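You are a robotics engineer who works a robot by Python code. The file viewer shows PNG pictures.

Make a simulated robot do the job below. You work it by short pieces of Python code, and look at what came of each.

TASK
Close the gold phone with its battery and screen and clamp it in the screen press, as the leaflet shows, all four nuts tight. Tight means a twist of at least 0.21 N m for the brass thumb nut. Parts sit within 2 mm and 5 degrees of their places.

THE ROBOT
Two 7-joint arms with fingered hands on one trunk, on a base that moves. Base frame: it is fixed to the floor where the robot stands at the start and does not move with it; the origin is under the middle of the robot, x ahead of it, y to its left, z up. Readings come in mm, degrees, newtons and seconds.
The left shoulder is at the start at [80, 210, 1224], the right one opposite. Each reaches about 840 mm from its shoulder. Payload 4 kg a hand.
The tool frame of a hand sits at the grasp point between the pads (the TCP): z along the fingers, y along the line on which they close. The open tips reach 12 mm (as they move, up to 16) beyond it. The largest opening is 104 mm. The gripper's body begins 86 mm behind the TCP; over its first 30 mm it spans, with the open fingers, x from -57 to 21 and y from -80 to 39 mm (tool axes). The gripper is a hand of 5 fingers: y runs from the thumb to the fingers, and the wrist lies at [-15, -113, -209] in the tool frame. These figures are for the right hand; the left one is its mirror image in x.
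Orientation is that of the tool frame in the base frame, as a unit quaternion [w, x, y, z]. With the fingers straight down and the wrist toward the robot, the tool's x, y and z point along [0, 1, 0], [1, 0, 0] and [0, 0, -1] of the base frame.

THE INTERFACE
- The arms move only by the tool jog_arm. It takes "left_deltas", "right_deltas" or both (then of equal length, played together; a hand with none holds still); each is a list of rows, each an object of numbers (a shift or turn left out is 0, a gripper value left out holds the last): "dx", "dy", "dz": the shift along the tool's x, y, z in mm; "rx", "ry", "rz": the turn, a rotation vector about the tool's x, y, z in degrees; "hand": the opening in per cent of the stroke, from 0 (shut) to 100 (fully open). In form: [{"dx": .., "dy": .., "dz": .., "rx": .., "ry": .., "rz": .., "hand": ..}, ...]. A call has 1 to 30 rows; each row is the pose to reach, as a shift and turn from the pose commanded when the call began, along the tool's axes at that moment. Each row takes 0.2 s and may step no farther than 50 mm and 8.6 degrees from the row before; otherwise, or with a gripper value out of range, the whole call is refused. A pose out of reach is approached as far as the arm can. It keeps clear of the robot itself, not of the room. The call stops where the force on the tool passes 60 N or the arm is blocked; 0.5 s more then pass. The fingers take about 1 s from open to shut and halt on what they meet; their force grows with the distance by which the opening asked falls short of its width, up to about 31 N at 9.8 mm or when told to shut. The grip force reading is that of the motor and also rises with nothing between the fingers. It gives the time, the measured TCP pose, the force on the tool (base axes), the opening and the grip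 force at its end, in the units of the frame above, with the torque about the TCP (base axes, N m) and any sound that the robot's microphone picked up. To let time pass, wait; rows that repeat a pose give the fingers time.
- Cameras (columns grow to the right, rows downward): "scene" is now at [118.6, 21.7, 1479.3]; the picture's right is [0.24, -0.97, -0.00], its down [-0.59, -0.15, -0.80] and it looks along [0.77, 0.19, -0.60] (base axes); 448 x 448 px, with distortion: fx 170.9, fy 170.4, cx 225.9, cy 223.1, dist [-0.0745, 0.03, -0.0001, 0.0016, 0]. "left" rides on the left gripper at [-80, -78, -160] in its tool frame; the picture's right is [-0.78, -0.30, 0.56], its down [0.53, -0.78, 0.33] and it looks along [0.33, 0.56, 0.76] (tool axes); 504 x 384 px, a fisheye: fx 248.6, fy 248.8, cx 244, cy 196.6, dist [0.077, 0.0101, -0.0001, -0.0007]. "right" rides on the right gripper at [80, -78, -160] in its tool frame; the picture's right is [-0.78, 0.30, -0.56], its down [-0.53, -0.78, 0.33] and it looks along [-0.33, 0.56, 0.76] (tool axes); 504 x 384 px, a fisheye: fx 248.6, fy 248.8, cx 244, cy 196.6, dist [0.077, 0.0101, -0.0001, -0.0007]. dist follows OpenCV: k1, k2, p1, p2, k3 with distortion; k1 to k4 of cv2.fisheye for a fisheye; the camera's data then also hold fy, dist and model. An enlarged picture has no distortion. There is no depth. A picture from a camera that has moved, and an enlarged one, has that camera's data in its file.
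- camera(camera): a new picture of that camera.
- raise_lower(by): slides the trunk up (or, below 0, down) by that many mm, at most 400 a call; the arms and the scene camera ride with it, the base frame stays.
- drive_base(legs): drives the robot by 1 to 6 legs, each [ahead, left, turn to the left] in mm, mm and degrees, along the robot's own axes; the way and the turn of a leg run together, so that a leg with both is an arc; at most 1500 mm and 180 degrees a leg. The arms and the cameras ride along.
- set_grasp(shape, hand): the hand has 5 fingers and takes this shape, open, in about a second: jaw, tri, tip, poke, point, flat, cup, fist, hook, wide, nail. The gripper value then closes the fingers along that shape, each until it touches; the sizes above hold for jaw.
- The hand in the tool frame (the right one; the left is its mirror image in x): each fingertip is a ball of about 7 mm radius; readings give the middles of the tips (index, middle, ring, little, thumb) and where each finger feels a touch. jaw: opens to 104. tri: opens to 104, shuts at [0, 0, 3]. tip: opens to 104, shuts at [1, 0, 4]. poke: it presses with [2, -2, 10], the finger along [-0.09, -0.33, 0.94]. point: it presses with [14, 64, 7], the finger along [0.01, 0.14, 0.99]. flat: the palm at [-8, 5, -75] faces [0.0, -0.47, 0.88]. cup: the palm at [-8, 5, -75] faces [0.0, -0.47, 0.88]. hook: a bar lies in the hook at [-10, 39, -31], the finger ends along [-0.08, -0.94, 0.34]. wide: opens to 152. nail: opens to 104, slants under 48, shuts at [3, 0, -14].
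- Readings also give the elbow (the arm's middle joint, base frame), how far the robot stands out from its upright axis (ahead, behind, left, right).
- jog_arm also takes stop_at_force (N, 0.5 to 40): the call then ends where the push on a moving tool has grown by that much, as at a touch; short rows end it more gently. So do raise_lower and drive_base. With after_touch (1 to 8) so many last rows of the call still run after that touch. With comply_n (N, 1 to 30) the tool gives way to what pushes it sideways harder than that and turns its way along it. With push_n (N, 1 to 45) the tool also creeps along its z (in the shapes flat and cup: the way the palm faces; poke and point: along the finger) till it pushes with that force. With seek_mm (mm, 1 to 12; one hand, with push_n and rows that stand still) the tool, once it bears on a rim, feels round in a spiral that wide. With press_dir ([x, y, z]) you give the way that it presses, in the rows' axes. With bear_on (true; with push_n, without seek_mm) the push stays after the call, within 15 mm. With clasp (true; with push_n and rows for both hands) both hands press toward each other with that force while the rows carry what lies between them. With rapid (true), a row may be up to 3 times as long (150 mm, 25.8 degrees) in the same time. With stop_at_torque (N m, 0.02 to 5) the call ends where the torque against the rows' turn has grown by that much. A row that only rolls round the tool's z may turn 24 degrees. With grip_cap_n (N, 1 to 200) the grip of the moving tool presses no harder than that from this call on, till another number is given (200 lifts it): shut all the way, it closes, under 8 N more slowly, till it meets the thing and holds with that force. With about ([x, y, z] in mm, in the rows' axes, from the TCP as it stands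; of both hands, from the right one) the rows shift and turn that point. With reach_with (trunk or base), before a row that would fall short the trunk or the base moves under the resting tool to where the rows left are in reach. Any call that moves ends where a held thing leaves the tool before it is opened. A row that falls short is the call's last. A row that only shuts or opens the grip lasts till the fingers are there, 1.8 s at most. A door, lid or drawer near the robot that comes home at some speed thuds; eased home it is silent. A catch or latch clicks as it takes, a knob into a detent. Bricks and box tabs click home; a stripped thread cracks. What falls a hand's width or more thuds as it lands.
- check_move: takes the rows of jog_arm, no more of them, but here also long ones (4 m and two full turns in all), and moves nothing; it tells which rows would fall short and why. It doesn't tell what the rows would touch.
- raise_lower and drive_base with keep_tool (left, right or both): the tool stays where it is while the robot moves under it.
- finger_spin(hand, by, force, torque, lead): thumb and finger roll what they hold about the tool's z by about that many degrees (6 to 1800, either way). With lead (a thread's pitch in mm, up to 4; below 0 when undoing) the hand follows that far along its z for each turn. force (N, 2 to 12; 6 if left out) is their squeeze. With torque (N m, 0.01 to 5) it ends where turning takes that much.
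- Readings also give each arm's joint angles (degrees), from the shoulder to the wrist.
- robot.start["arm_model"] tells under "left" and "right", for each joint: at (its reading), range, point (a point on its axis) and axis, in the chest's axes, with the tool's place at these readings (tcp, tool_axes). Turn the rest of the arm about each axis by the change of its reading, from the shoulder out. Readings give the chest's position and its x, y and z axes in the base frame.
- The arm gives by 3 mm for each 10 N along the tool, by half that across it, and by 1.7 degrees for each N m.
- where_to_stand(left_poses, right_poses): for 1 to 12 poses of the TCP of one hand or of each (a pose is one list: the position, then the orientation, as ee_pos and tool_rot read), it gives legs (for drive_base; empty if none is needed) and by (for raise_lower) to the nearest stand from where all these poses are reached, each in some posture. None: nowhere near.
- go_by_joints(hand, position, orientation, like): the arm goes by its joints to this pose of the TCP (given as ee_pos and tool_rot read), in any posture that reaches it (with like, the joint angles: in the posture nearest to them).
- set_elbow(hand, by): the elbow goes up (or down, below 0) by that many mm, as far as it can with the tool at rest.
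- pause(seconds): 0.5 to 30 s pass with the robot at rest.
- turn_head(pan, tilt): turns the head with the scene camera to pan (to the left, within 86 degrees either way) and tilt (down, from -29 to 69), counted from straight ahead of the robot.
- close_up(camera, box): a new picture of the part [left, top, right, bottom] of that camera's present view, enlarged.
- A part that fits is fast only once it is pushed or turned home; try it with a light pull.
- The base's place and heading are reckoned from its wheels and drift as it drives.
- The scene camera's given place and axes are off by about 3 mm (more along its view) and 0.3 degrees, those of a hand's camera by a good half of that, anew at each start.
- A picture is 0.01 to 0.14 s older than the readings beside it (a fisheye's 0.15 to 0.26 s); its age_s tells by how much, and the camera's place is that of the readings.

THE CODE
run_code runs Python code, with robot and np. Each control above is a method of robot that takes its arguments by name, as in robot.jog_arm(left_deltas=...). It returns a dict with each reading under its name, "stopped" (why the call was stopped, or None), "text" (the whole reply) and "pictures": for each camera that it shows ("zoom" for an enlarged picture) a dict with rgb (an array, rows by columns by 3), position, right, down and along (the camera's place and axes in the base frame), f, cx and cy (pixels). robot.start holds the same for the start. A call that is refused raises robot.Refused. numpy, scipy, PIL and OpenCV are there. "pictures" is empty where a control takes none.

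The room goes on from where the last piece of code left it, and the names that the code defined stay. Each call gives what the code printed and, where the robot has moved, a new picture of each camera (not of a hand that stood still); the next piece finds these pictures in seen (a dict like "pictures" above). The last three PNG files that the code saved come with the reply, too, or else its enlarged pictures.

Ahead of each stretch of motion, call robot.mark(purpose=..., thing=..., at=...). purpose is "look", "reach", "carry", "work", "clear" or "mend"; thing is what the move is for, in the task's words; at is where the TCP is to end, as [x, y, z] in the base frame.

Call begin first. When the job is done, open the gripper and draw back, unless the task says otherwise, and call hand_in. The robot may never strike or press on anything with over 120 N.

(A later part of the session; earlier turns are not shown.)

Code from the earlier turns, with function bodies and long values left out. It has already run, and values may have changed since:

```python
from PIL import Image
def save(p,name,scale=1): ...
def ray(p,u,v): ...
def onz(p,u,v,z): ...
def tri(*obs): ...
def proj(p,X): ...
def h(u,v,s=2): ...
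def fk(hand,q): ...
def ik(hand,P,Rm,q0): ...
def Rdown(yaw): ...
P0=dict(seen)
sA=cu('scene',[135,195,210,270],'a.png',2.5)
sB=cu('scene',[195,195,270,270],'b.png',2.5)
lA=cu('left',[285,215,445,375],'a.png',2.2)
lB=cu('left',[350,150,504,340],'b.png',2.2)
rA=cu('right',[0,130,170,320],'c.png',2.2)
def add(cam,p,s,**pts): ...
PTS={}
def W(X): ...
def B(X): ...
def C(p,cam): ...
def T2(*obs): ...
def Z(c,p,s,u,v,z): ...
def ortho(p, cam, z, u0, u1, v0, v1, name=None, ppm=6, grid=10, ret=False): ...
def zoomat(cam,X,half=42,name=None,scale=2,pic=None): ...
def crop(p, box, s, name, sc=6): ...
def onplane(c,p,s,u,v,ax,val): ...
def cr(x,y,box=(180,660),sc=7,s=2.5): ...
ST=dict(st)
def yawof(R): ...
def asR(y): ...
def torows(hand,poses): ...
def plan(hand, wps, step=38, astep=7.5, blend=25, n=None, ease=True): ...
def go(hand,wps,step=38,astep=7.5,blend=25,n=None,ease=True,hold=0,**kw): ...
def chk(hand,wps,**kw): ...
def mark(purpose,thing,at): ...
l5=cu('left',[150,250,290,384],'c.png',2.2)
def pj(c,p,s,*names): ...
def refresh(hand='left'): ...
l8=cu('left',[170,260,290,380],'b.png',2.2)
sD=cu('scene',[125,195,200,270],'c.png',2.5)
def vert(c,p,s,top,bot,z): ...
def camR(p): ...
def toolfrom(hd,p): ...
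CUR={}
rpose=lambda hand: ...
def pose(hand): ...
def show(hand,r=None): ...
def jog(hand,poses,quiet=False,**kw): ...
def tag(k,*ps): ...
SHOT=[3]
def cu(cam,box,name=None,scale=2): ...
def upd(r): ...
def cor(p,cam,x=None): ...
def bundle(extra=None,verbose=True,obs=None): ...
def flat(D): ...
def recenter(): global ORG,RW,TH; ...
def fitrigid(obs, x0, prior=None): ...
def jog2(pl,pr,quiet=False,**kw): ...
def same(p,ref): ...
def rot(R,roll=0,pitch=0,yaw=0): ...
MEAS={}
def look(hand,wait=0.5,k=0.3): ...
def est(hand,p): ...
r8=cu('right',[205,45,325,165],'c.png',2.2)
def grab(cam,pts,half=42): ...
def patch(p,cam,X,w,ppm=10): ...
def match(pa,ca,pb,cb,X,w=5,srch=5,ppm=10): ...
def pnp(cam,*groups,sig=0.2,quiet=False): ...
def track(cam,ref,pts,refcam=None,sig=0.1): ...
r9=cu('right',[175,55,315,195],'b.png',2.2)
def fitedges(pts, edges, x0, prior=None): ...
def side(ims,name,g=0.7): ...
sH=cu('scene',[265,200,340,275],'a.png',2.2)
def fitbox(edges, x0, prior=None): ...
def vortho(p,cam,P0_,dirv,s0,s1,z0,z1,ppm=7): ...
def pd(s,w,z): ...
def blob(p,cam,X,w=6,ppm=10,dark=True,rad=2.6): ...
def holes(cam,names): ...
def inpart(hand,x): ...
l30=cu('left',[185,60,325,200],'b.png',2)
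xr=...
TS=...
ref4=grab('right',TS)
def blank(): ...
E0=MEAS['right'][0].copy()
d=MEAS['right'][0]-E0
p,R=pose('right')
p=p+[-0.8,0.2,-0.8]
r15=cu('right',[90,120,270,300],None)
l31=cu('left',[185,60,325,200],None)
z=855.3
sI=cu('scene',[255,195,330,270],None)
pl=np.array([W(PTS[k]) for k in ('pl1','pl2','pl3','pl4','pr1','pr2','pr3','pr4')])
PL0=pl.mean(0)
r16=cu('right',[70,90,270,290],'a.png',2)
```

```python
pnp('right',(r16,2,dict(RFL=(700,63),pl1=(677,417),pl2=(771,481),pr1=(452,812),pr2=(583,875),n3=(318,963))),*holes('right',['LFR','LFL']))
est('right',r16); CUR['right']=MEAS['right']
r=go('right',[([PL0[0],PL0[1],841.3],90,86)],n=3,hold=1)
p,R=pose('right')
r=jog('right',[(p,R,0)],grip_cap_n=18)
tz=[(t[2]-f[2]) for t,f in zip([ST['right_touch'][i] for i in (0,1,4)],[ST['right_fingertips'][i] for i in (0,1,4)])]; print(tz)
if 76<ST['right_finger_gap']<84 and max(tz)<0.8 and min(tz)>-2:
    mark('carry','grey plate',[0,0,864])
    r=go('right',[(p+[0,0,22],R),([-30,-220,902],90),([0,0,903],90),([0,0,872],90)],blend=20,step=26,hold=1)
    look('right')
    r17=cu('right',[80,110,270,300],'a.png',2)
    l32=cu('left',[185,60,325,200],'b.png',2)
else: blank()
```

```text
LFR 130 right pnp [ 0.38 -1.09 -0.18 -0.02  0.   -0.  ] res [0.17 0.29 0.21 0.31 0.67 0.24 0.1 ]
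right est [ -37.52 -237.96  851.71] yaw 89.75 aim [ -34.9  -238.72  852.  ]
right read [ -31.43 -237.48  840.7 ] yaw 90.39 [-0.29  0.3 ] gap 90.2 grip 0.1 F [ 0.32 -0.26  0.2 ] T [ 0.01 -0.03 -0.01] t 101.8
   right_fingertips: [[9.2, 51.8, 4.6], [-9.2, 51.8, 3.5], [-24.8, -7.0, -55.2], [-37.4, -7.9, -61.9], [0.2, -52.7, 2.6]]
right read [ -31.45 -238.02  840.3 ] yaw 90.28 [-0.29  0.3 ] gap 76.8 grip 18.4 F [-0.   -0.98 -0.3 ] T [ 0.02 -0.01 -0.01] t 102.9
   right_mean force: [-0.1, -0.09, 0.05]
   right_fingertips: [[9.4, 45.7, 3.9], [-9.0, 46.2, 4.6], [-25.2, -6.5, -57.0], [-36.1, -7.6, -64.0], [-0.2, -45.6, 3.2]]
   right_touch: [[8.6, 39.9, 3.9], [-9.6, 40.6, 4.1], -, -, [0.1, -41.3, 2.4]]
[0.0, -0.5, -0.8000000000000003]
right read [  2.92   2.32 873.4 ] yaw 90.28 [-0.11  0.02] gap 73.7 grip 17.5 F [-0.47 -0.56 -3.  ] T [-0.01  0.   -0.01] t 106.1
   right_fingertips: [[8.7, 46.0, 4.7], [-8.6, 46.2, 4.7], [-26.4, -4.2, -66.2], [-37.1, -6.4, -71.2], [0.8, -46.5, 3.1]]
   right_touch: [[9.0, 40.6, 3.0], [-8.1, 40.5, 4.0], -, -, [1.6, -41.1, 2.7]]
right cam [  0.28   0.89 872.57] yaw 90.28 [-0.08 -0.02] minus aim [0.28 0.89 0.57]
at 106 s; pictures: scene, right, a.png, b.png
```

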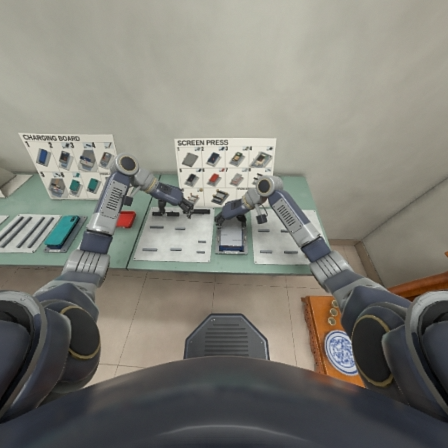

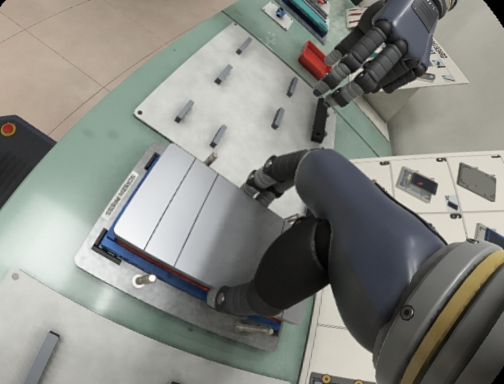

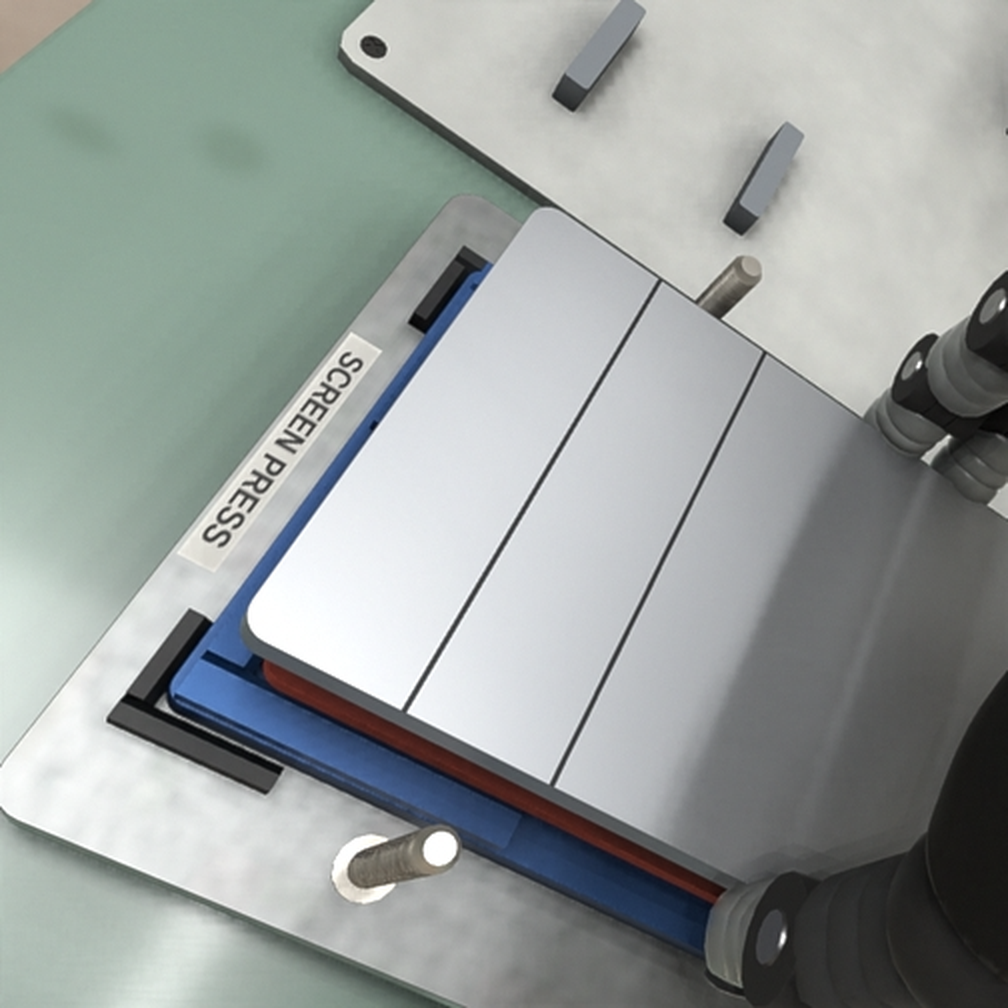

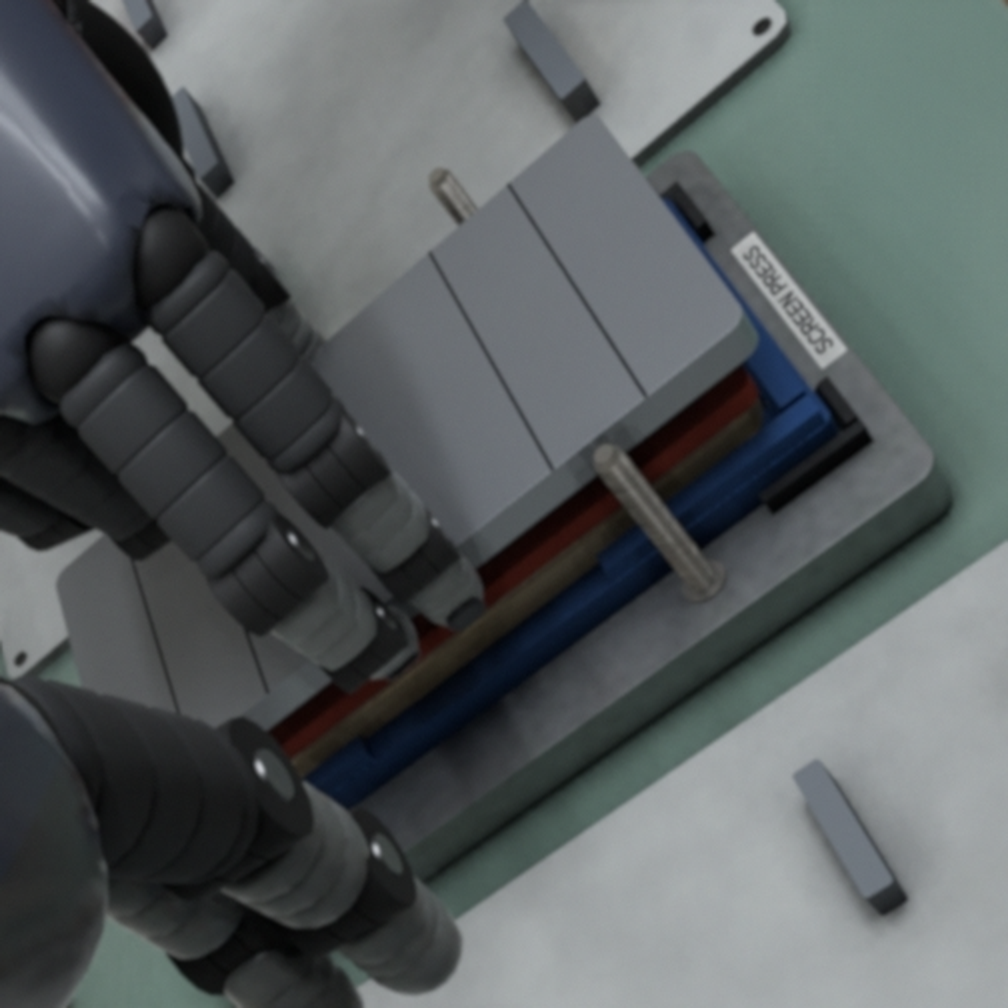

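```python
same(l32,l30)
pnp('right',(r17,2,dict(LFR=(373,46),tFL=(749,268),tFR=(440,848),bFR=(364,868),lab1=(212,573),lab2=(176,552),lab3=(381,351),lab4=(351,332),gFR=(106,719))),*holes('right',['RFL','LFL']))
PM=dict(pl1=(-59,41,0),pl2=(-37,41,0),pl3=(37,41,0),pl4=(59,41,0),pr1=(-59,-41,0),pr2=(-37,-41,0),pr3=(37,-41,0),pr4=(59,-41,0))
xq=fitrigid([('right',r17,2,(660,279),PM['pl1']),('right',r17,2,(765,352),PM['pl2']),('right',r17,2,(404,711),PM['pr1']),('right',r17,2,(552,785),PM['pr2']),
('left',l32,2,(509,184),PM['pr1']),('left',l32,2,(430,252),PM['pr2']),('left',l32,2,(646,398),PM['pl1']),('left',l32,2,(553,470),PM['pl2']),('left',l32,2,(269,693),PM['pl3'])],[0,0,873,0,0,0])
est('right',r17); ref4=grab('right',TS); blank()
```

```text
RFL 37 LFL 29 right pnp [ 2.05 -0.87 -1.58  0.03  0.01  0.01] res [0.27 0.11 0.48 0.2  0.08 0.41 0.44 0.16 0.33 0.5  5.16]

pose [ -0.94   1.85 875.87   0.03  -0.2   -0.03] res [0.12 0.06 0.1  0.16 0.09 0.03 0.15 0.14 0.13]
right est [  0.85   1.39 875.22] yaw 90.29 aim [  0.   0. 872.]
at 106 s; pictures: z.png
```

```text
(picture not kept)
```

```python
E0=MEAS['right'][0].copy(); CUR['right']=MEAS['right']; p,R=pose('right')
r=go('right',[(p+[0.7,-1.5,-9],R)],n=4,hold=1)
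look('right'); track('right',ref4,TS); d=MEAS['right'][0]-E0; print('plate now',xq[:3]+d)
if np.abs((xq[:3]+d)[:2]-[0.1,0.1]).max()<0.7:
    p,R=pose('right')
    r=go('right',[(p+[0,0,-6],R)],n=5,ease=False,stop_at_force=4)
    look('right'); track('right',ref4,TS); d=MEAS['right'][0]-E0; print('plate now',xq[:3]+d)
blank()
```

```text
right read [  3.12  -1.61 863.6 ] yaw 90.28 [-0.11  0.02] gap 73.7 grip 18.0 F [-0.12 -0.27 -2.6 ] T [ 0.01 -0.   -0.03] t 107.3
   right_fingertips: [[8.7, 46.0, 4.7], [-8.6, 46.2, 4.7], [-26.4, -4.2, -66.2], [-37.1, -6.4, -71.2], [0.8, -46.5, 3.1]]
   right_touch: [[9.5, 41.0, 4.1], [-8.0, 41.0, 4.0], -, -, [1.2, -41.1, 3.3]]
right cam [  1.52  -1.68 864.3 ] yaw 90.28 [-0.03  0.03] minus aim [-0.02 -1.57 -1.92]
[('lab', 0.99), ('lab2', 0.99), ('gFR', 1.0), ('LFR', 1.0), ('RFL', 1.0), ('tFL', 0.82), ('tFR', 0.95), ('LFL', 1.0)]
right pnp [ 0.62  0.52  0.5  -0.15  0.04 -0.  ] res [0.01 0.04 0.03 0.02 0.05 0.37 0.03 0.06]
right est [  2.8   -2.01 864.07] yaw 90.19 aim [  1.55  -0.11 866.22]
plate now [  1.02  -1.54 864.72]
at 107 s; pictures: scene, right, z.png
```

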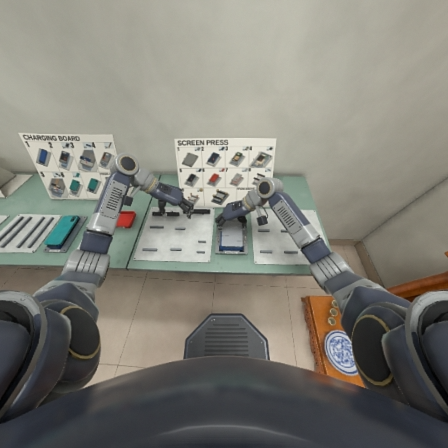

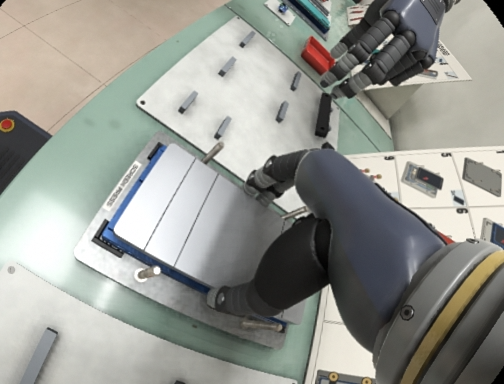

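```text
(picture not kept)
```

```python
CUR['right']=MEAS['right']; p,R=pose('right')
r=jog('right',[(p+[-0.2,0.4,0.8],R,None),(p+[-0.7,1.3,0.8],R,None),(p+[-0.7,1.3,0.8],R,None)])
look('right'); track('right',ref4,TS); d=MEAS['right'][0]-E0; print('plate now',xq[:3]+d)
if np.abs((xq[:3]+d)[:2]-[0.1,0.1]).max()<0.7:
    p,R=pose('right')
    r=go('right',[(p+[0,0,-5],R)],n=5,ease=False,stop_at_force=3)
    look('right'); track('right',ref4,TS); d=MEAS['right'][0]-E0; print('plate now',xq[:3]+d)
blank()
```

```text
right read [  3.71   0.43 863.7 ] yaw 90.28 [-0.11  0.02] gap 73.7 grip 17.4 F [ 0.47 -0.65 -2.9 ] T [-0.    0.04 -0.03] t 108.0
   right_fingertips: [[8.7, 46.0, 4.7], [-8.6, 46.2, 4.7], [-26.4, -4.2, -66.2], [-37.1, -6.4, -71.2], [0.8, -46.5, 3.1]]
   right_touch: [[9.2, 40.8, 3.2], [-8.0, 41.3, 4.0], -, -, [1.2, -41.5, 2.9]]
right cam [  1.55   0.29 863.49] yaw 90.30 [-0.1   0.02] minus aim [-0.55  1.   -1.38]
[('lab', 0.99), ('lab2', 0.99), ('gFR', 1.0), ('LFR', 1.0), ('RFL', 1.0), ('tFL', 0.82), ('tFR', 0.97), ('LFL', 1.0)]
right pnp [ 0.82  1.32 -0.33 -0.15  0.05  0.  ] res [0.04 0.04 0.04 0.   0.14 0.57 0.07 0.07]
right est [  3.15  -1.05 863.74] yaw 90.20 aim [  2.1   -0.71 864.87]
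plate now [  1.37  -0.58 864.4 ]
at 108 s; pictures: scene, z.png
```

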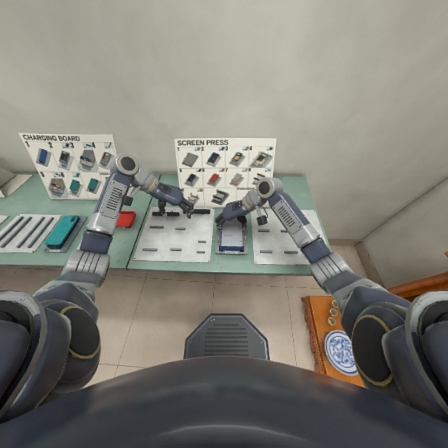

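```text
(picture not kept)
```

```python
r17=cu('right',[80,110,270,300],None); l32=cu('left',[185,60,325,200],None); same(l32,l30)
side([ortho(r17,'right',864.4,-92,0,-50,50,None,ppm=5,grid=5),ortho(l32,'left',864.4,-92,90,-50,50,None,ppm=5,grid=5)],'a.png',1)
```

```text
at 108 s; pictures: a.png
```

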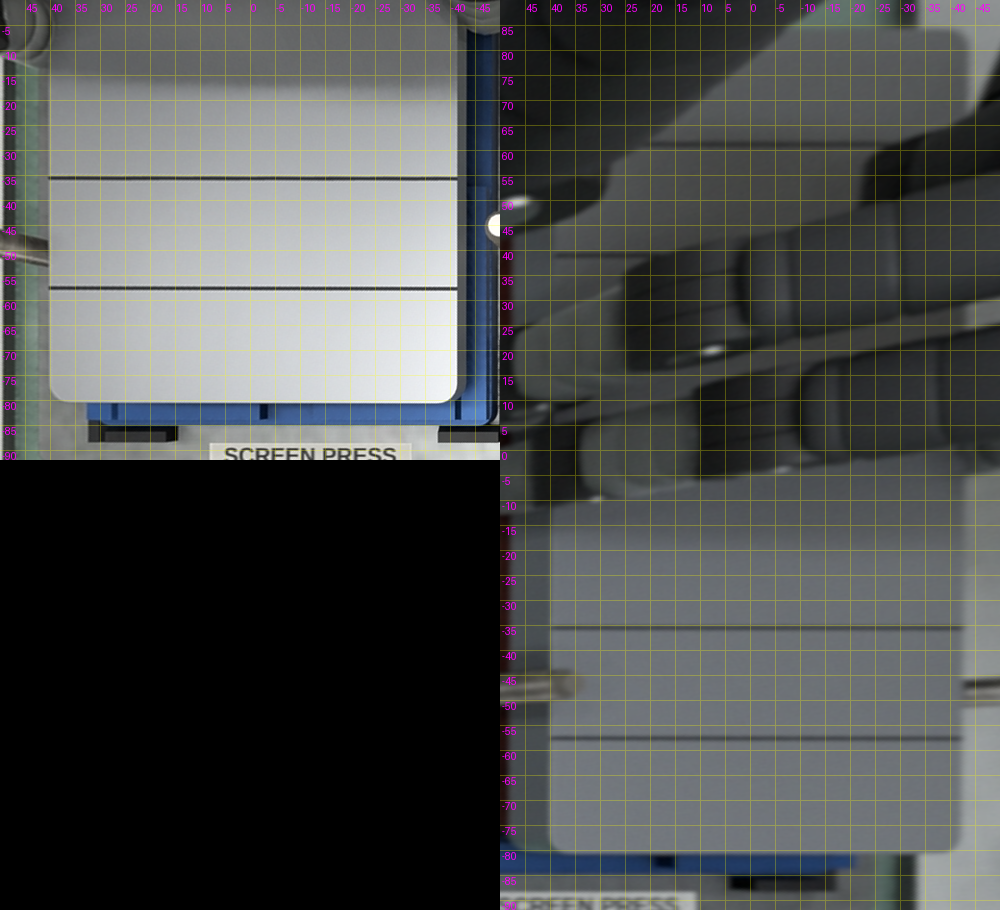

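```python
CUR['right']=MEAS['right']; p,R=pose('right')
r=jog('right',[(p+[-1.3,0.5,0.2],R,None),(p+[-1.3,0.5,0.2],R,None)],quiet=True)
look('right'); track('right',ref4,TS); d=MEAS['right'][0]-E0; print('plate now',xq[:3]+d)
if np.abs((xq[:3]+d)[:2]-[0.1,0.1]).max()<0.8:
    p,R=pose('right')
    r=go('right',[(p+[0,0,-5],R)],n=5,ease=False,stop_at_force=3)
    look('right'); track('right',ref4,TS); d=MEAS['right'][0]-E0; print('plate now',xq[:3]+d)
blank()
```

```text
right cam [  1.1   -0.11 864.86] yaw 90.27 [-0.05 -0.06] minus aim [-0.75  0.43  0.91]
[('lab', 0.99), ('lab2', 1.0), ('gFR', 1.0), ('LFR', 1.0), ('RFL', 1.0), ('tFL', 0.86), ('tFR', 0.98), ('LFL', 1.0)]
right pnp [ 0.47  0.73  0.48 -0.09  0.08  0.01] res [0.05 0.06 0.02 0.04 0.13 0.38 0.07 0.08]
right est [  2.38  -0.45 864.61] yaw 90.18 aim [  1.85  -0.55 863.94]
plate now [  0.6    0.01 865.26]
right read [  2.03   1.08 862.6 ] yaw 90.28 [-0.11  0.02] gap 73.9 grip 18.3 F [ 0.57 -0.92 -1.9 ] T [0.06 0.01 0.01] t 110.1
   right_fingertips: [[8.7, 46.0, 4.7], [-8.6, 46.2, 4.7], [-26.4, -4.2, -66.2], [-37.1, -6.4, -71.2], [0.8, -46.5, 3.1]]
   right_touch: [[9.0, 41.1, 3.6], [-7.6, 41.5, 3.3], -, -, [1.5, -41.1, 3.3]]
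   stopped in row 5 (right hand): the force on the tool changed by as much as was asked; the commanded pose now lies on the row's line, as far along as the tool got
right cam [ -0.12   1.43 862.75] yaw 90.21 [-0.09 -0.02]
[('lab', 0.99), ('lab2', 0.99), ('gFR', 1.0), ('LFR', 1.0), ('RFL', 1.0), ('tFL', 0.88), ('tFR', 0.98), ('LFL', 1.0)]
right pnp [ 1.07  1.28 -0.39 -0.07  0.04 -0.05] res [0.03 0.1  0.03 0.06 0.08 0.29 0.03 0.05]
right est [  1.52   0.37 863.25] yaw 90.20 aim [ -0.12   1.43 862.75]
plate now [ -0.26   0.83 863.9 ]
at 110 s; pictures: scene, z.png
```

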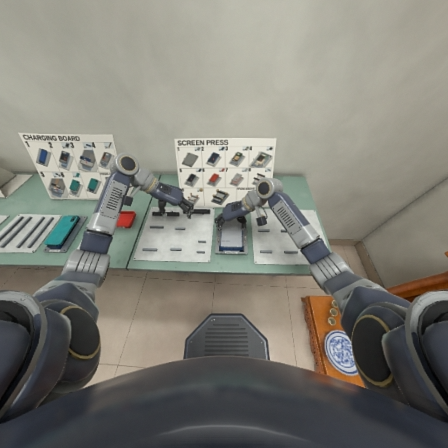

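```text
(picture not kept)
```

```python
CUR['right']=MEAS['right']; p,R=pose('right')
mark('clear','grey plate',p+[0,0,25])
r=jog('right',[(p,R,80),(p,R,88),(p+[0,0,2],R,92),(p+[0,0,10],R,92),(p+[0,0,20],R,92),(p+[0,0,25],R,92),(p+[0,0,25],R,92)])
look('right'); track('right',ref4,TS)
r17=cu('right',[80,110,270,300],None); l32=cu('left',[185,60,325,200],None); same(l32,l30)
side([ortho(r17,'right',864.6,-92,0,-50,50,None,ppm=4,grid=5),ortho(l32,'left',864.6,-92,90,-50,50,None,ppm=4,grid=5)],'a.png',1)
tcp=np.array([-36,330,873.2])
for n,uv,x in [('mPIP',(493,497),0.5),('mDIP',(478,545),1.5),('iPIP',(408,553),-16.5),('iDIP',(413,595),-15.5),('tIP',(283,552),-8)]:
    X=onplane('scene',sD,2.5,*uv,0,tcp[0]+x); print(n,'y',-(X-tcp)[1],'z',-(X-tcp)[2])
for n,a_,b_ in [('TL',(247,56),(175,139)),('BL',(349,203),(182.6,207.4))]: print(n,T2(('left',P0['left'],1,*a_),('scene',P0['scene'],1,*b_)))
for n,a_,b_ in [('TR',(311,71),(276,138)),('BR',(195,207),(270,207))]: print(n,T2(('right',P0['right'],1,*a_),('scene',P0['scene'],1,*b_)))
print('bottom',Z('scene',sA,2.5,710,193,823),Z('scene',sB,2.5,1106,183,823))
r18=cu('right',[270,40,370,140],'b.png',2)
sJ=cu('scene',[140,180,215,255],'c.png',2.2)
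```

```text
right read [  0.77   1.2  889.2 ] yaw 90.28 [0.02 0.11] gap 93.0 grip 0.1 F [-0.44 -1.23 -0.3 ] T [-0.01  0.   -0.01] t 112.7
   right_fingertips: [[8.9, 54.5, 4.3], [-9.1, 54.2, 4.3], [-25.0, -7.2, -54.4], [-35.4, -8.8, -62.2], [0.2, -55.7, 3.1]]
right cam [  0.3  -0.5 889. ] yaw 90.19 [-0.05  0.05] minus aim [-1.22 -0.86  0.76]
[('lab', 0.99), ('lab2', 1.0), ('gFR', 1.0), ('LFR', 1.0), ('RFL', 1.0), ('tFL', 0.97), ('tFR', 0.99), ('LFL', 1.0)]
right pnp [ 0.82 -0.4   1.19 -0.11 -0.   -0.09] res [0.05 0.05 0.06 0.03 0.09 0.28 0.04 0.06]
right est [  1.33   0.4  888.64] yaw 90.19 aim [  1.52   0.37 888.25]
mPIP y 41.77719126964922 z -34.21472605363192
mDIP y 28.475366884841094 z -8.02787672085742
iPIP y 23.257184382145 z -32.698840088353336
iDIP y 15.697697997978537 z -9.244974879137885
tIP y -18.58378386774143 z -17.794481182026516
TL (array([ 290.8 ,  241.55, 1086.18]), [0.17, 0.17])
BL (array([143.71, 238.89, 820.33]), [1.48, 1.48])
TR (array([ 324.05, -179.77, 1077.02]), [0.38, 0.38])
BR (array([ 161.05, -185.05,  816.94]), [1.73, 1.73])
bottom [142.02 240.53 823.  ] [ 153.8 -181.3  823. ]
at 113 s; pictures: scene, right, a.png, b.png, c.png
```

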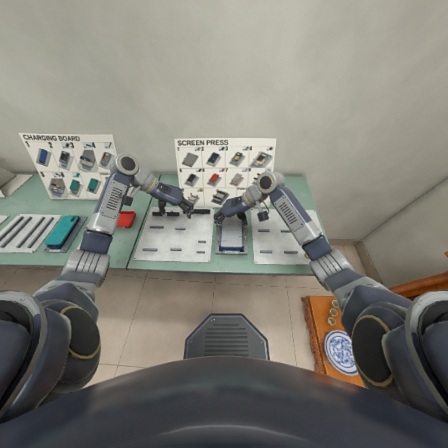

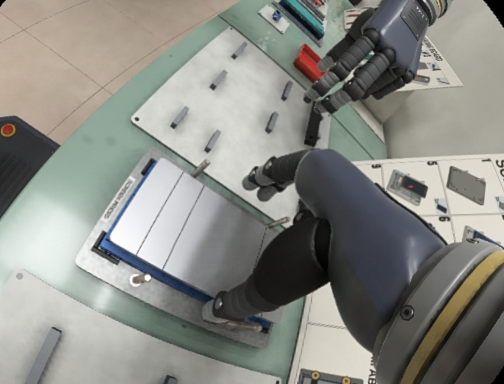

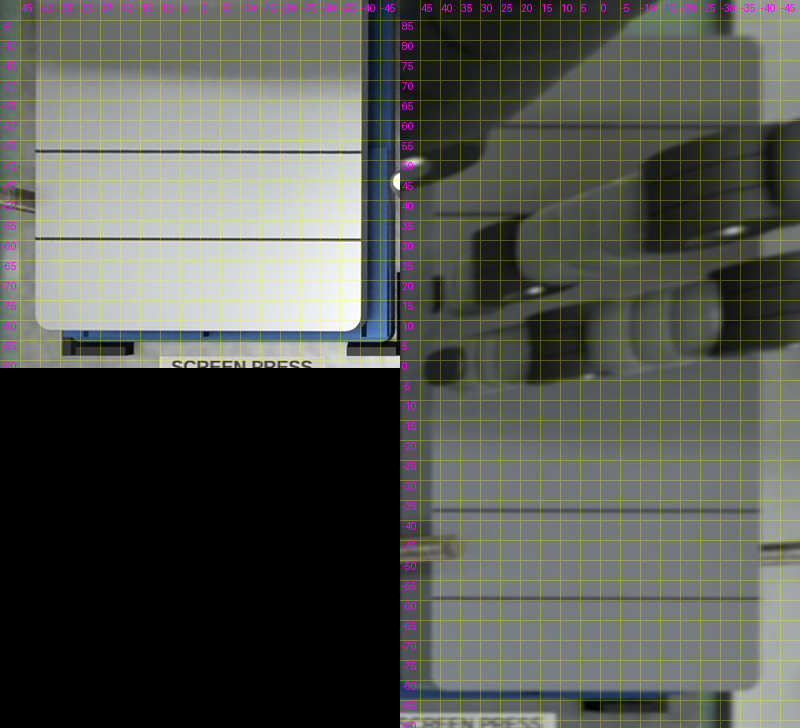

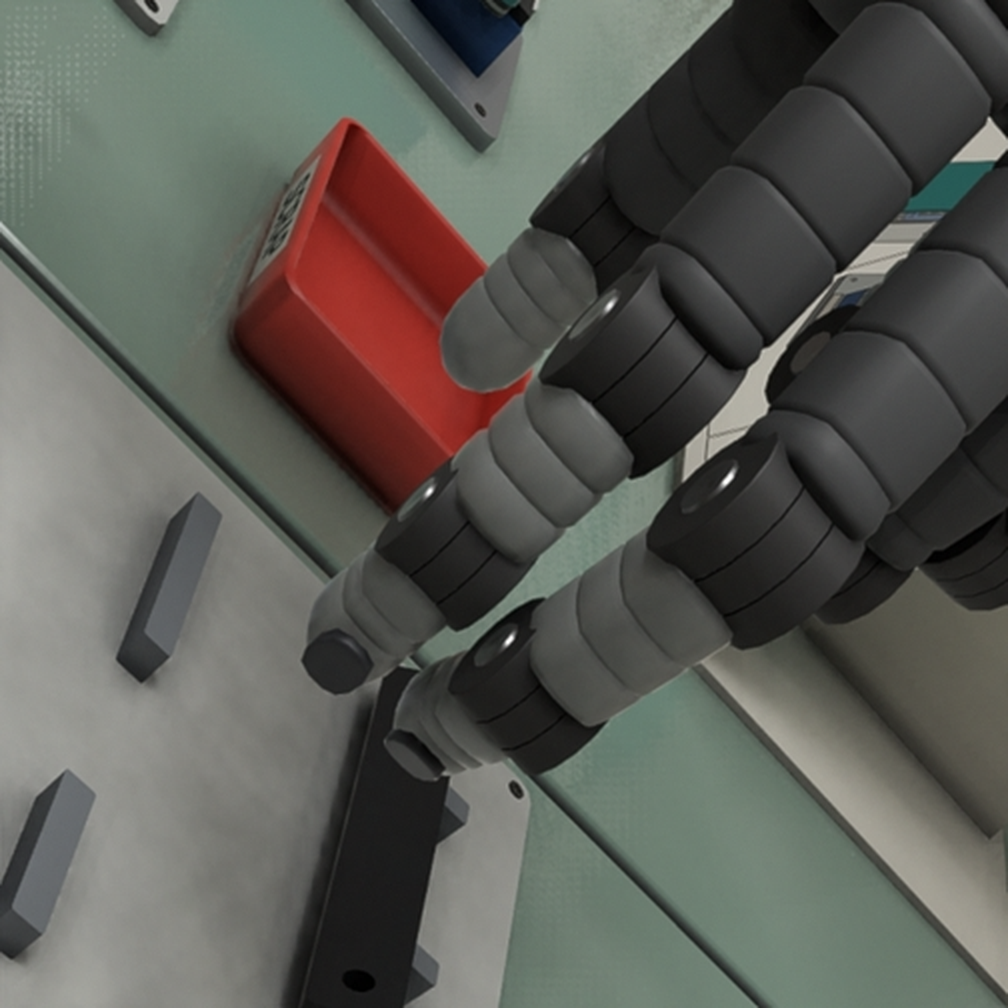

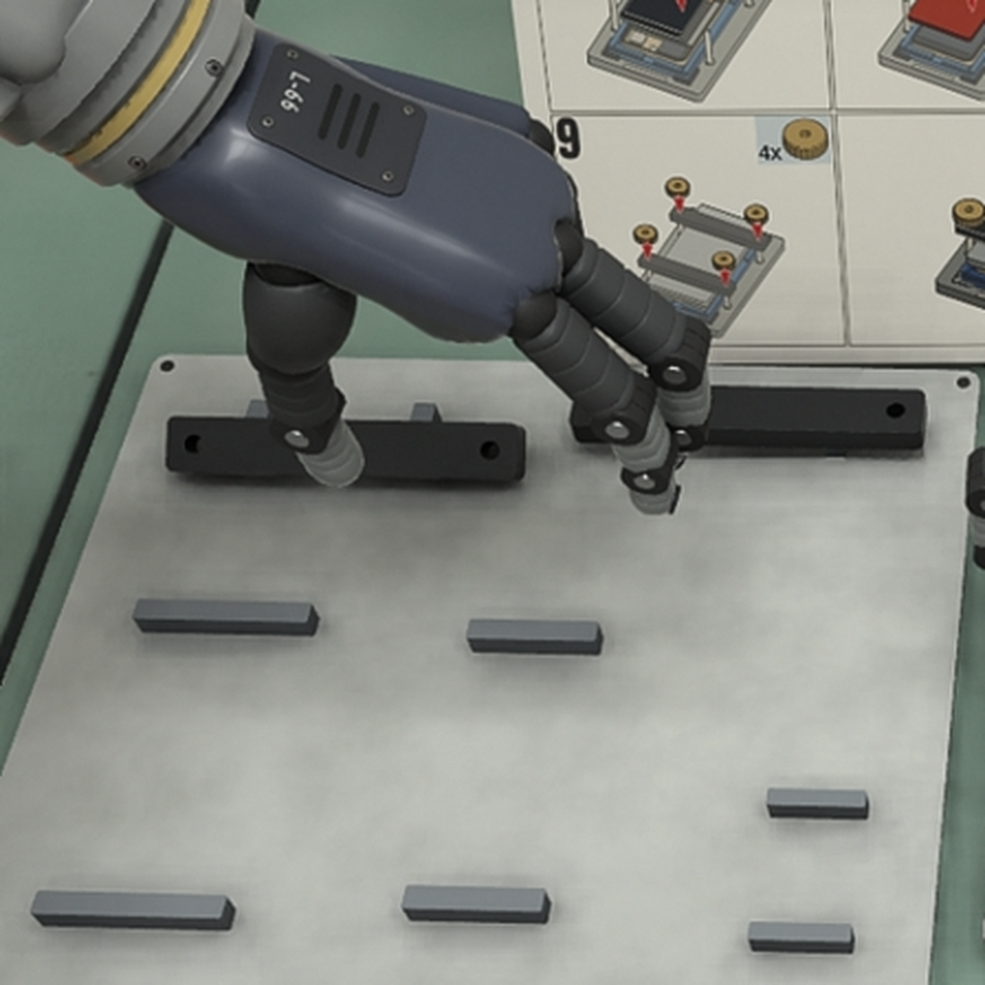

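```python
same(r8,r9)
def bright(im,g=0.45): return Image.fromarray(np.uint8(255*(np.array(im)/255.)**g))
bright(crop(r8,[730,250,1030,900],2.2,None,3.96)).save('a.png')
l33=cu('left',[185,200,305,384],None); bright(Image.fromarray(l33['rgb']).resize((1008,1008),Image.BICUBIC),0.5).save('b.png')
bright(crop(sA,[250,190,1120,350],2.5,None,3.2)).save('c.png')
```

```text
at 113 s; pictures: a.png, b.png, c.png
```

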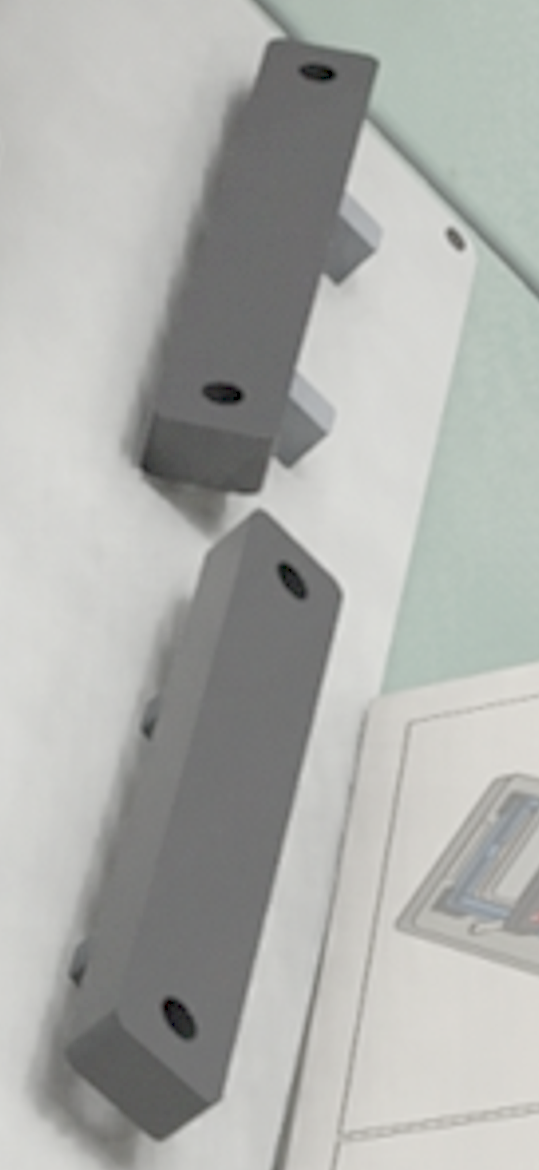

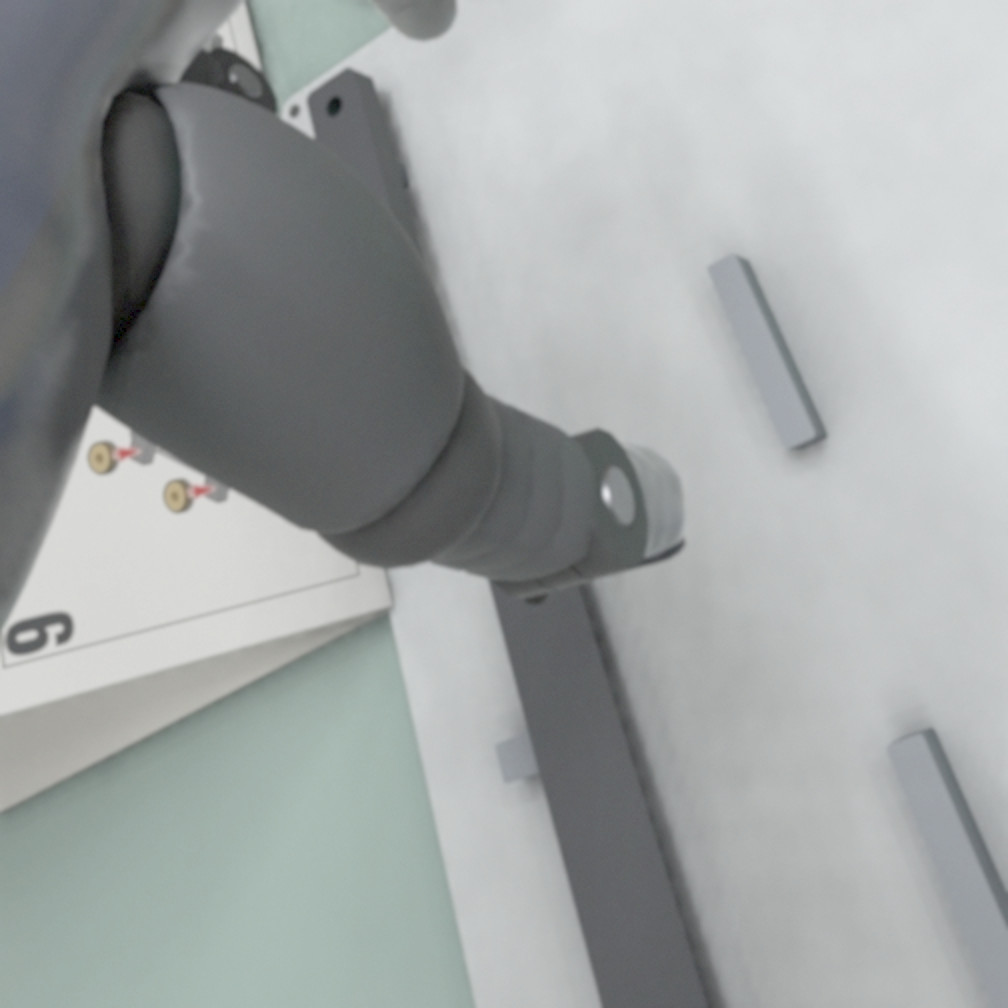

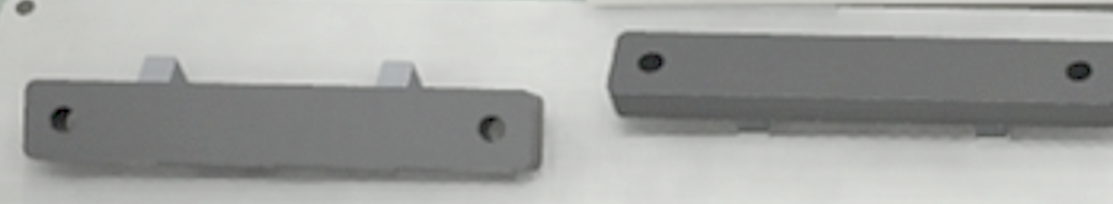

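```python
def c8(X,Y): return (730+X/1.8,250+Y/1.8)
for nm,vv,cs in [('b1',99.6,[(118,1013),(222,1100),(160,1142),(65,1051)]),('b2',242.6,[(155,412),(273,437),(260,492),(142,468)])]:
    Q=np.array([onplane('right',r8,2.2,*c8(*c),1,vv) for c in cs]); print(nm,Q[:,[0,2]].round(1).tolist(),'top tilt',np.degrees(np.arctan2(*(Q[1]-Q[0])[[2,0]])),'bottom',np.degrees(np.arctan2(*(Q[2]-Q[3])[[2,0]])),np.linalg.norm(Q[1]-Q[0]),np.linalg.norm(Q[0]-Q[3]),np.linalg.norm(Q[1]-Q[2]))
def cA(X,Y): return (250+X/1.28,190+Y/1.28)
print('b1R',T2(('right',r8,2.2,*c8(179,1017)),('scene',sA,2.5,*cA(1079,71)),('left',lB,2.2,353,164),('right',rA,2.2,406,34)))
print('b1L',T2(('right',r8,2.2,*c8(291,580)),('scene',sA,2.5,*cA(651,62)),('left',lB,2.2,82,300)))
print('b2R',T2(('right',r8,2.2,*c8(223,392)),('scene',sA,2.5,*cA(492,128)),('left',lA,2.2,346,91)))
print('b2L',T2(('right',r8,2.2,*c8(317,72)),('scene',sA,2.5,*cA(63,119)),('left',l5,2.2,375,518),('left',l8,2.2,205,538)))
print('rest b2 far end',Z('right',r8,2.2,*c8(333,412),833.5),Z('right',r8,2.2,*c8(381,232),833.5), Z('scene',sA,2.5,*cA(148,57),833.5))
print('rest b1 near end (foot)',Z('right',r8,2.2,*c8(70,975),825.5),Z('right',r8,2.2,*c8(142,730),825.5))
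Image.new('RGB',(8,8)).save('z.png')
```

```text
b1 [[96.6, 844.3], [115.7, 845.0], [115.5, 833.9], [96.4, 834.8]] top tilt 1.9127072901667739 bottom -2.577445857615029 19.077404167408517 9.530638105757467 11.02543081160069
b2 [[81.0, 834.4], [96.5, 844.4], [101.8, 836.9], [86.2, 826.7]] top tilt 32.73384650036895 bottom 33.34981359874406 18.47600051495698 9.321622988175006 9.127737781697766
b1R (array([105.82, 108.35, 844.01]), [0.49, 0.26, 0.34, 0.51])
b1L (array([106.09, 214.26, 844.36]), [0.21, 0.18, 0.13])
b2R (array([ 88.27, 251.82, 839.37]), [0.41, 0.37, 0.55])
b2L (array([ 88.42, 357.49, 839.56]), [0.44, 0.1, 0.24, 0.14])
rest b2 far end [113.86 286.53 833.5 ] [114.33 347.07 833.5 ] [113.19 344.85 833.5 ]
rest b1 near end (foot) [ 99.76 127.97 825.5 ] [100.13 188.17 825.5 ]
at 113 s; pictures: z.png
```

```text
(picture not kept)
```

```python
CUR['right']=MEAS['right']; est('left',l30); CUR['left']=MEAS['left']
B1=np.array([105.95,161.3,844.2])
mark('reach','first bar',[105.95,161.3,844.5])
def held(l): return l+[l[-1]]
r=jog2(held(plan('left',[([104,163,900],0,36),([105.95,161.3,858],0.15,34)],step=34)),plan('right',[([1,-3,915],90),([5,-120,935],90),([10,-210,935],90)]))
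look('left'); look('right',0)
l34=cu('left',[200,110,380,290],'a.png',2)
r19=cu('right',[175,55,335,215],'b.png',2)
```

```text
left est [ 10.71 212.11 935.07] yaw -89.94 aim [ 10. 210. 935.]
left read [106.35 157.78 857.6 ] yaw 0.19 [ 0.06 -0.1 ] gap 36.1 grip 0.1 F [ 0.21  0.46 -0.3 ] T [-0.01  0.01 -0.01] t 116.2
right read [   9.89 -212.64  935.4 ] yaw 89.69 [-0.09  0.14] gap 93.0 grip 0.1 F [-0.04  0.89  0.1 ] T [ 0.01 -0.01  0.04] t 116.2
   right_fingertips: [[8.9, 54.5, 4.3], [-9.1, 54.2, 4.3], [-25.0, -7.2, -54.4], [-35.4, -8.8, -62.2], [0.2, -55.7, 3.1]]
left cam [107.02 158.81 856.26] yaw 0.17 [-0.2  -0.13] minus aim [ 1.07 -2.49 -1.74]
right cam [   8.19 -212.35  936.64] yaw 89.78 [-0.18 -0.08] minus aim [-1.81 -2.35  1.64]
at 116 s; pictures: scene, right, left, a.png, b.png
```

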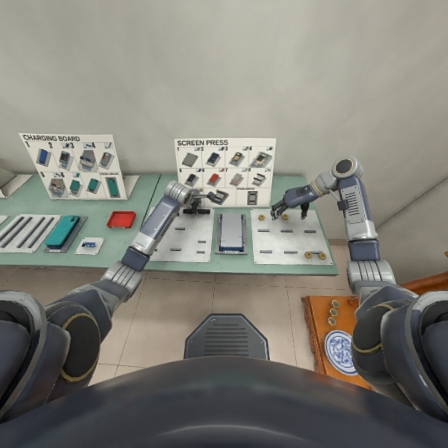

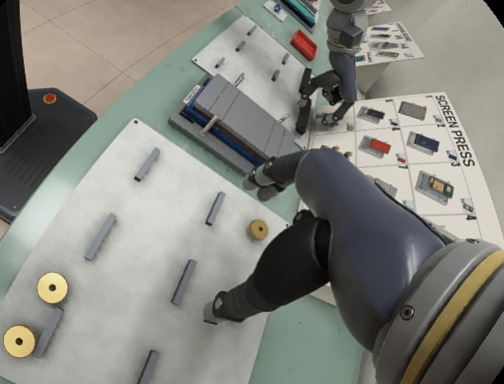

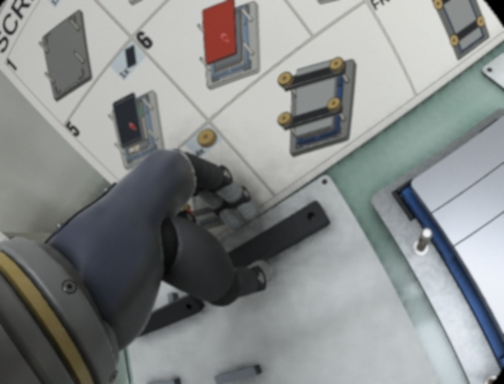

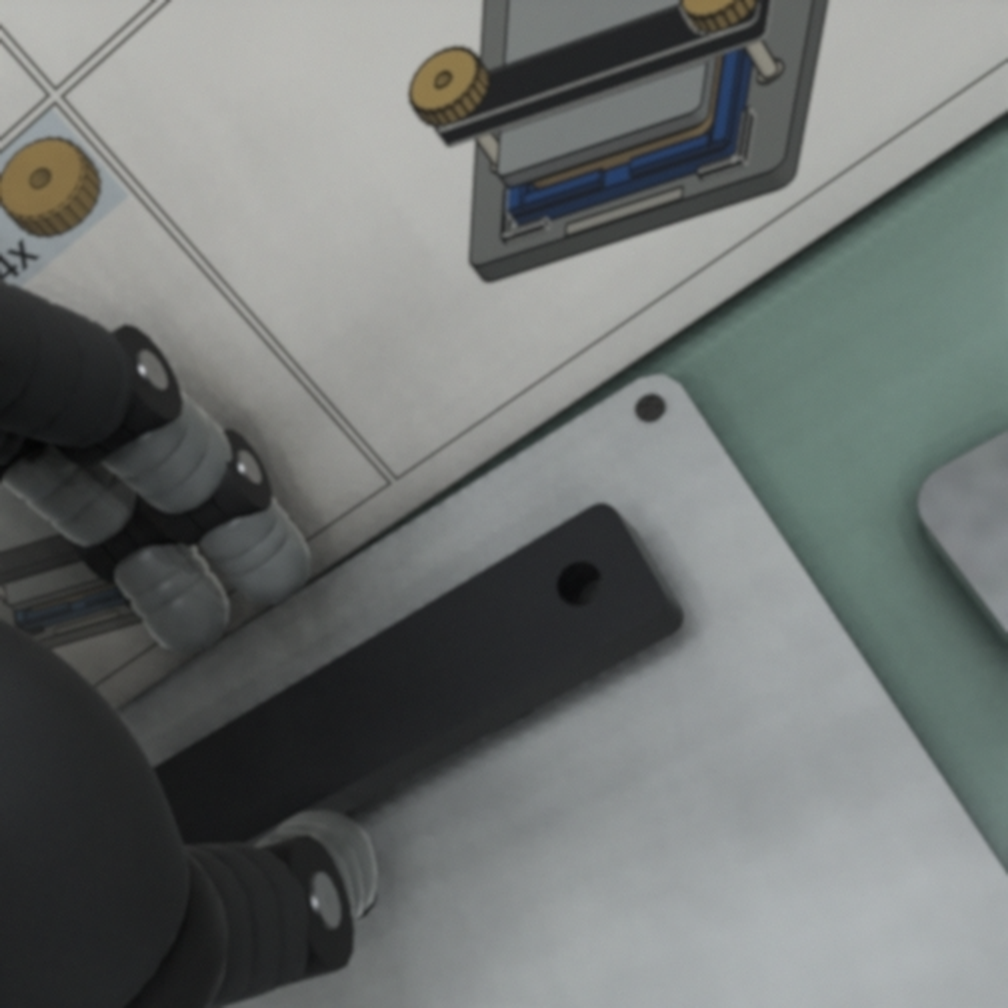

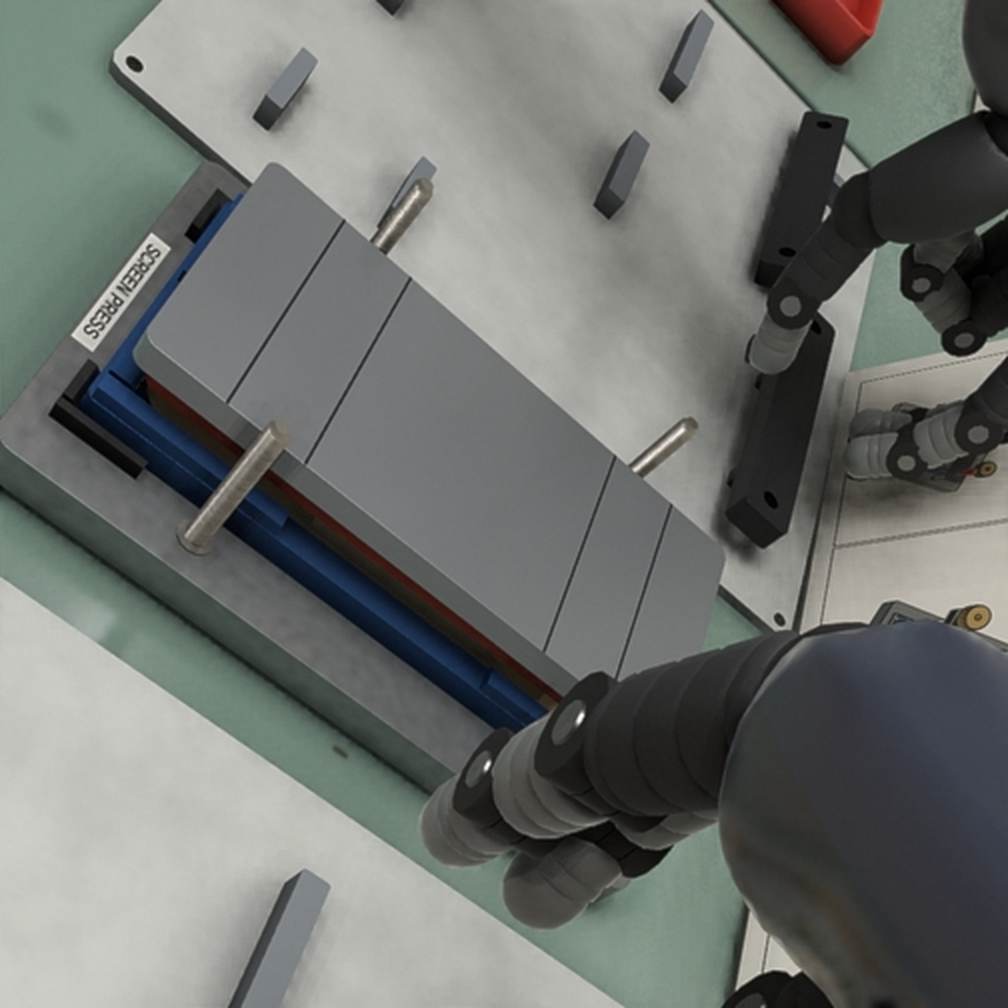

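```python
import inspect
print({k:np.round(W(v),1).tolist() for k,v in PTS.items()})
```

```text
{'LBR': [134.7, 87.3, 825.3], 'RBL': [134.4, -94.6, 825.5], 'RFL': [-128.6, -94.4, 825.5], 'b1L': [107.3, 214.5, 841.5], 'b1R': [106.4, 108.6, 841.9], 'b2L': [87.2, 357.6, 840.9], 'b2R': [87.6, 251.4, 841.1], 'bBL': [47.8, 52.9, 835.1], 'bBR': [47.8, -53.1, 835.0], 'bFL': [-48.1, 53.0, 835.2], 'bFR': [-48.2, -52.6, 835.0], 'bcon': [-40.6, 134.3, 838.6], 'n1': [81.3, -134.7, 840.2], 'scam': [35.1, 247.6, 837.1], 'sp1': [11.6, -70.0, 821.5], 'sp2': [-157.9, 212.9, 821.3], 'tBL': [48.1, 53.0, 879.4], 'tBR': [48.1, -53.0, 879.2], 'tFL': [-48.2, 53.1, 879.5], 'tFR': [-48.1, -53.0, 879.3], 'LBL': [135.5, 385.1, 825.6], 'LFL': [-128.2, 385.6, 825.6], 'LFR': [-128.4, 87.8, 825.4], 'baBL': [-41.3, 158.4, 838.4], 'baBR': [-36.5, 108.3, 838.3], 'baFL': [-110.2, 151.0, 838.3], 'baFR': [-105.4, 101.9, 837.4], 'mBL': [49.9, 375.3, 846.5], 'mFL': [-118.9, 376.1, 845.4], 'mFR': [-118.9, 287.5, 846.3], 'gFL': [-90.5, 49.4, 837.4], 'hFL': [-85.5, 43.4, 899.0], 'hFR': [-84.8, -45.0, 899.6], 'hnL': [-33.4, 43.1, 898.5], 'hnR': [-32.9, -45.3, 898.2], 'lab1': [-91.1, -24.0, 835.4], 'lab2': [-96.9, -24.1, 835.5], 'lab3': [-91.3, 24.4, 835.2], 'n2': [88.4, -242.6, 840.2], 'n3': [-99.2, -303.5, 840.3], 'n4': [-103.4, -358.5, 840.2], 'pcon': [-3.7, -137.6, 837.9], 'pl1': [-94.0, -197.6, 842.5], 'pl2': [-71.8, -197.7, 842.3], 'pl3': [2.2, -197.9, 842.2], 'pl4': [24.3, -197.8, 842.1], 'pr1': [-94.1, -279.6, 841.7], 'pr2': [-72.1, -279.7, 841.3], 'pr3': [2.0, -279.6, 841.9], 'cA': [-95.4, -117.0, 838.1], 'cB': [-104.5, -137.5, 838.4], 'cC': [26.8, -159.5, 839.7], 'cH': [15.7, -128.1, 839.5], 'cS': [-95.6, -155.3, 838.7], 'lab4': [-96.9, 24.3, 835.2], 'rib': [-81.5, -165.1, 839.7], 'sspk': [36.6, 232.9,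 836.9], 'yBL': [-84.3, 151.4, 838.5], 'yBR': [-79.9, 107.2, 838.6], 'yFL': [-88.8, 150.7, 838.6], 'yFR': [-84.7, 106.6, 838.9], 'gFR': [-90.3, -48.9, 837.2], 'RBR': [134.2, -392.8, 825.5], 'RFR': [-129.2, -392.6, 825.6], 'pr4': [24.3, -280.0, 841.3]}
at 116 s; pictures: none, as the robot has not moved
```

```python
pl=robot.camera(camera='left')['pictures']['left']
from PIL import Image
Image.fromarray(pl['rgb']).resize((1008,768),Image.LANCZOS).save('l_full.png')
ps=robot.camera(camera='scene')['pictures']['scene']
Image.fromarray(ps['rgb']).resize((896,896),Image.LANCZOS).save('s_full.png')
Image.fromarray(l34['rgb']).resize((l34['rgb'].shape[1]*2,l34['rgb'].shape[0]*2),Image.LANCZOS).save('l34.png')
print(l34['shot'],SHOT)
```

```text
50 [50]
at 116 s; pictures: l_full.png, s_full.png, l34.png
```

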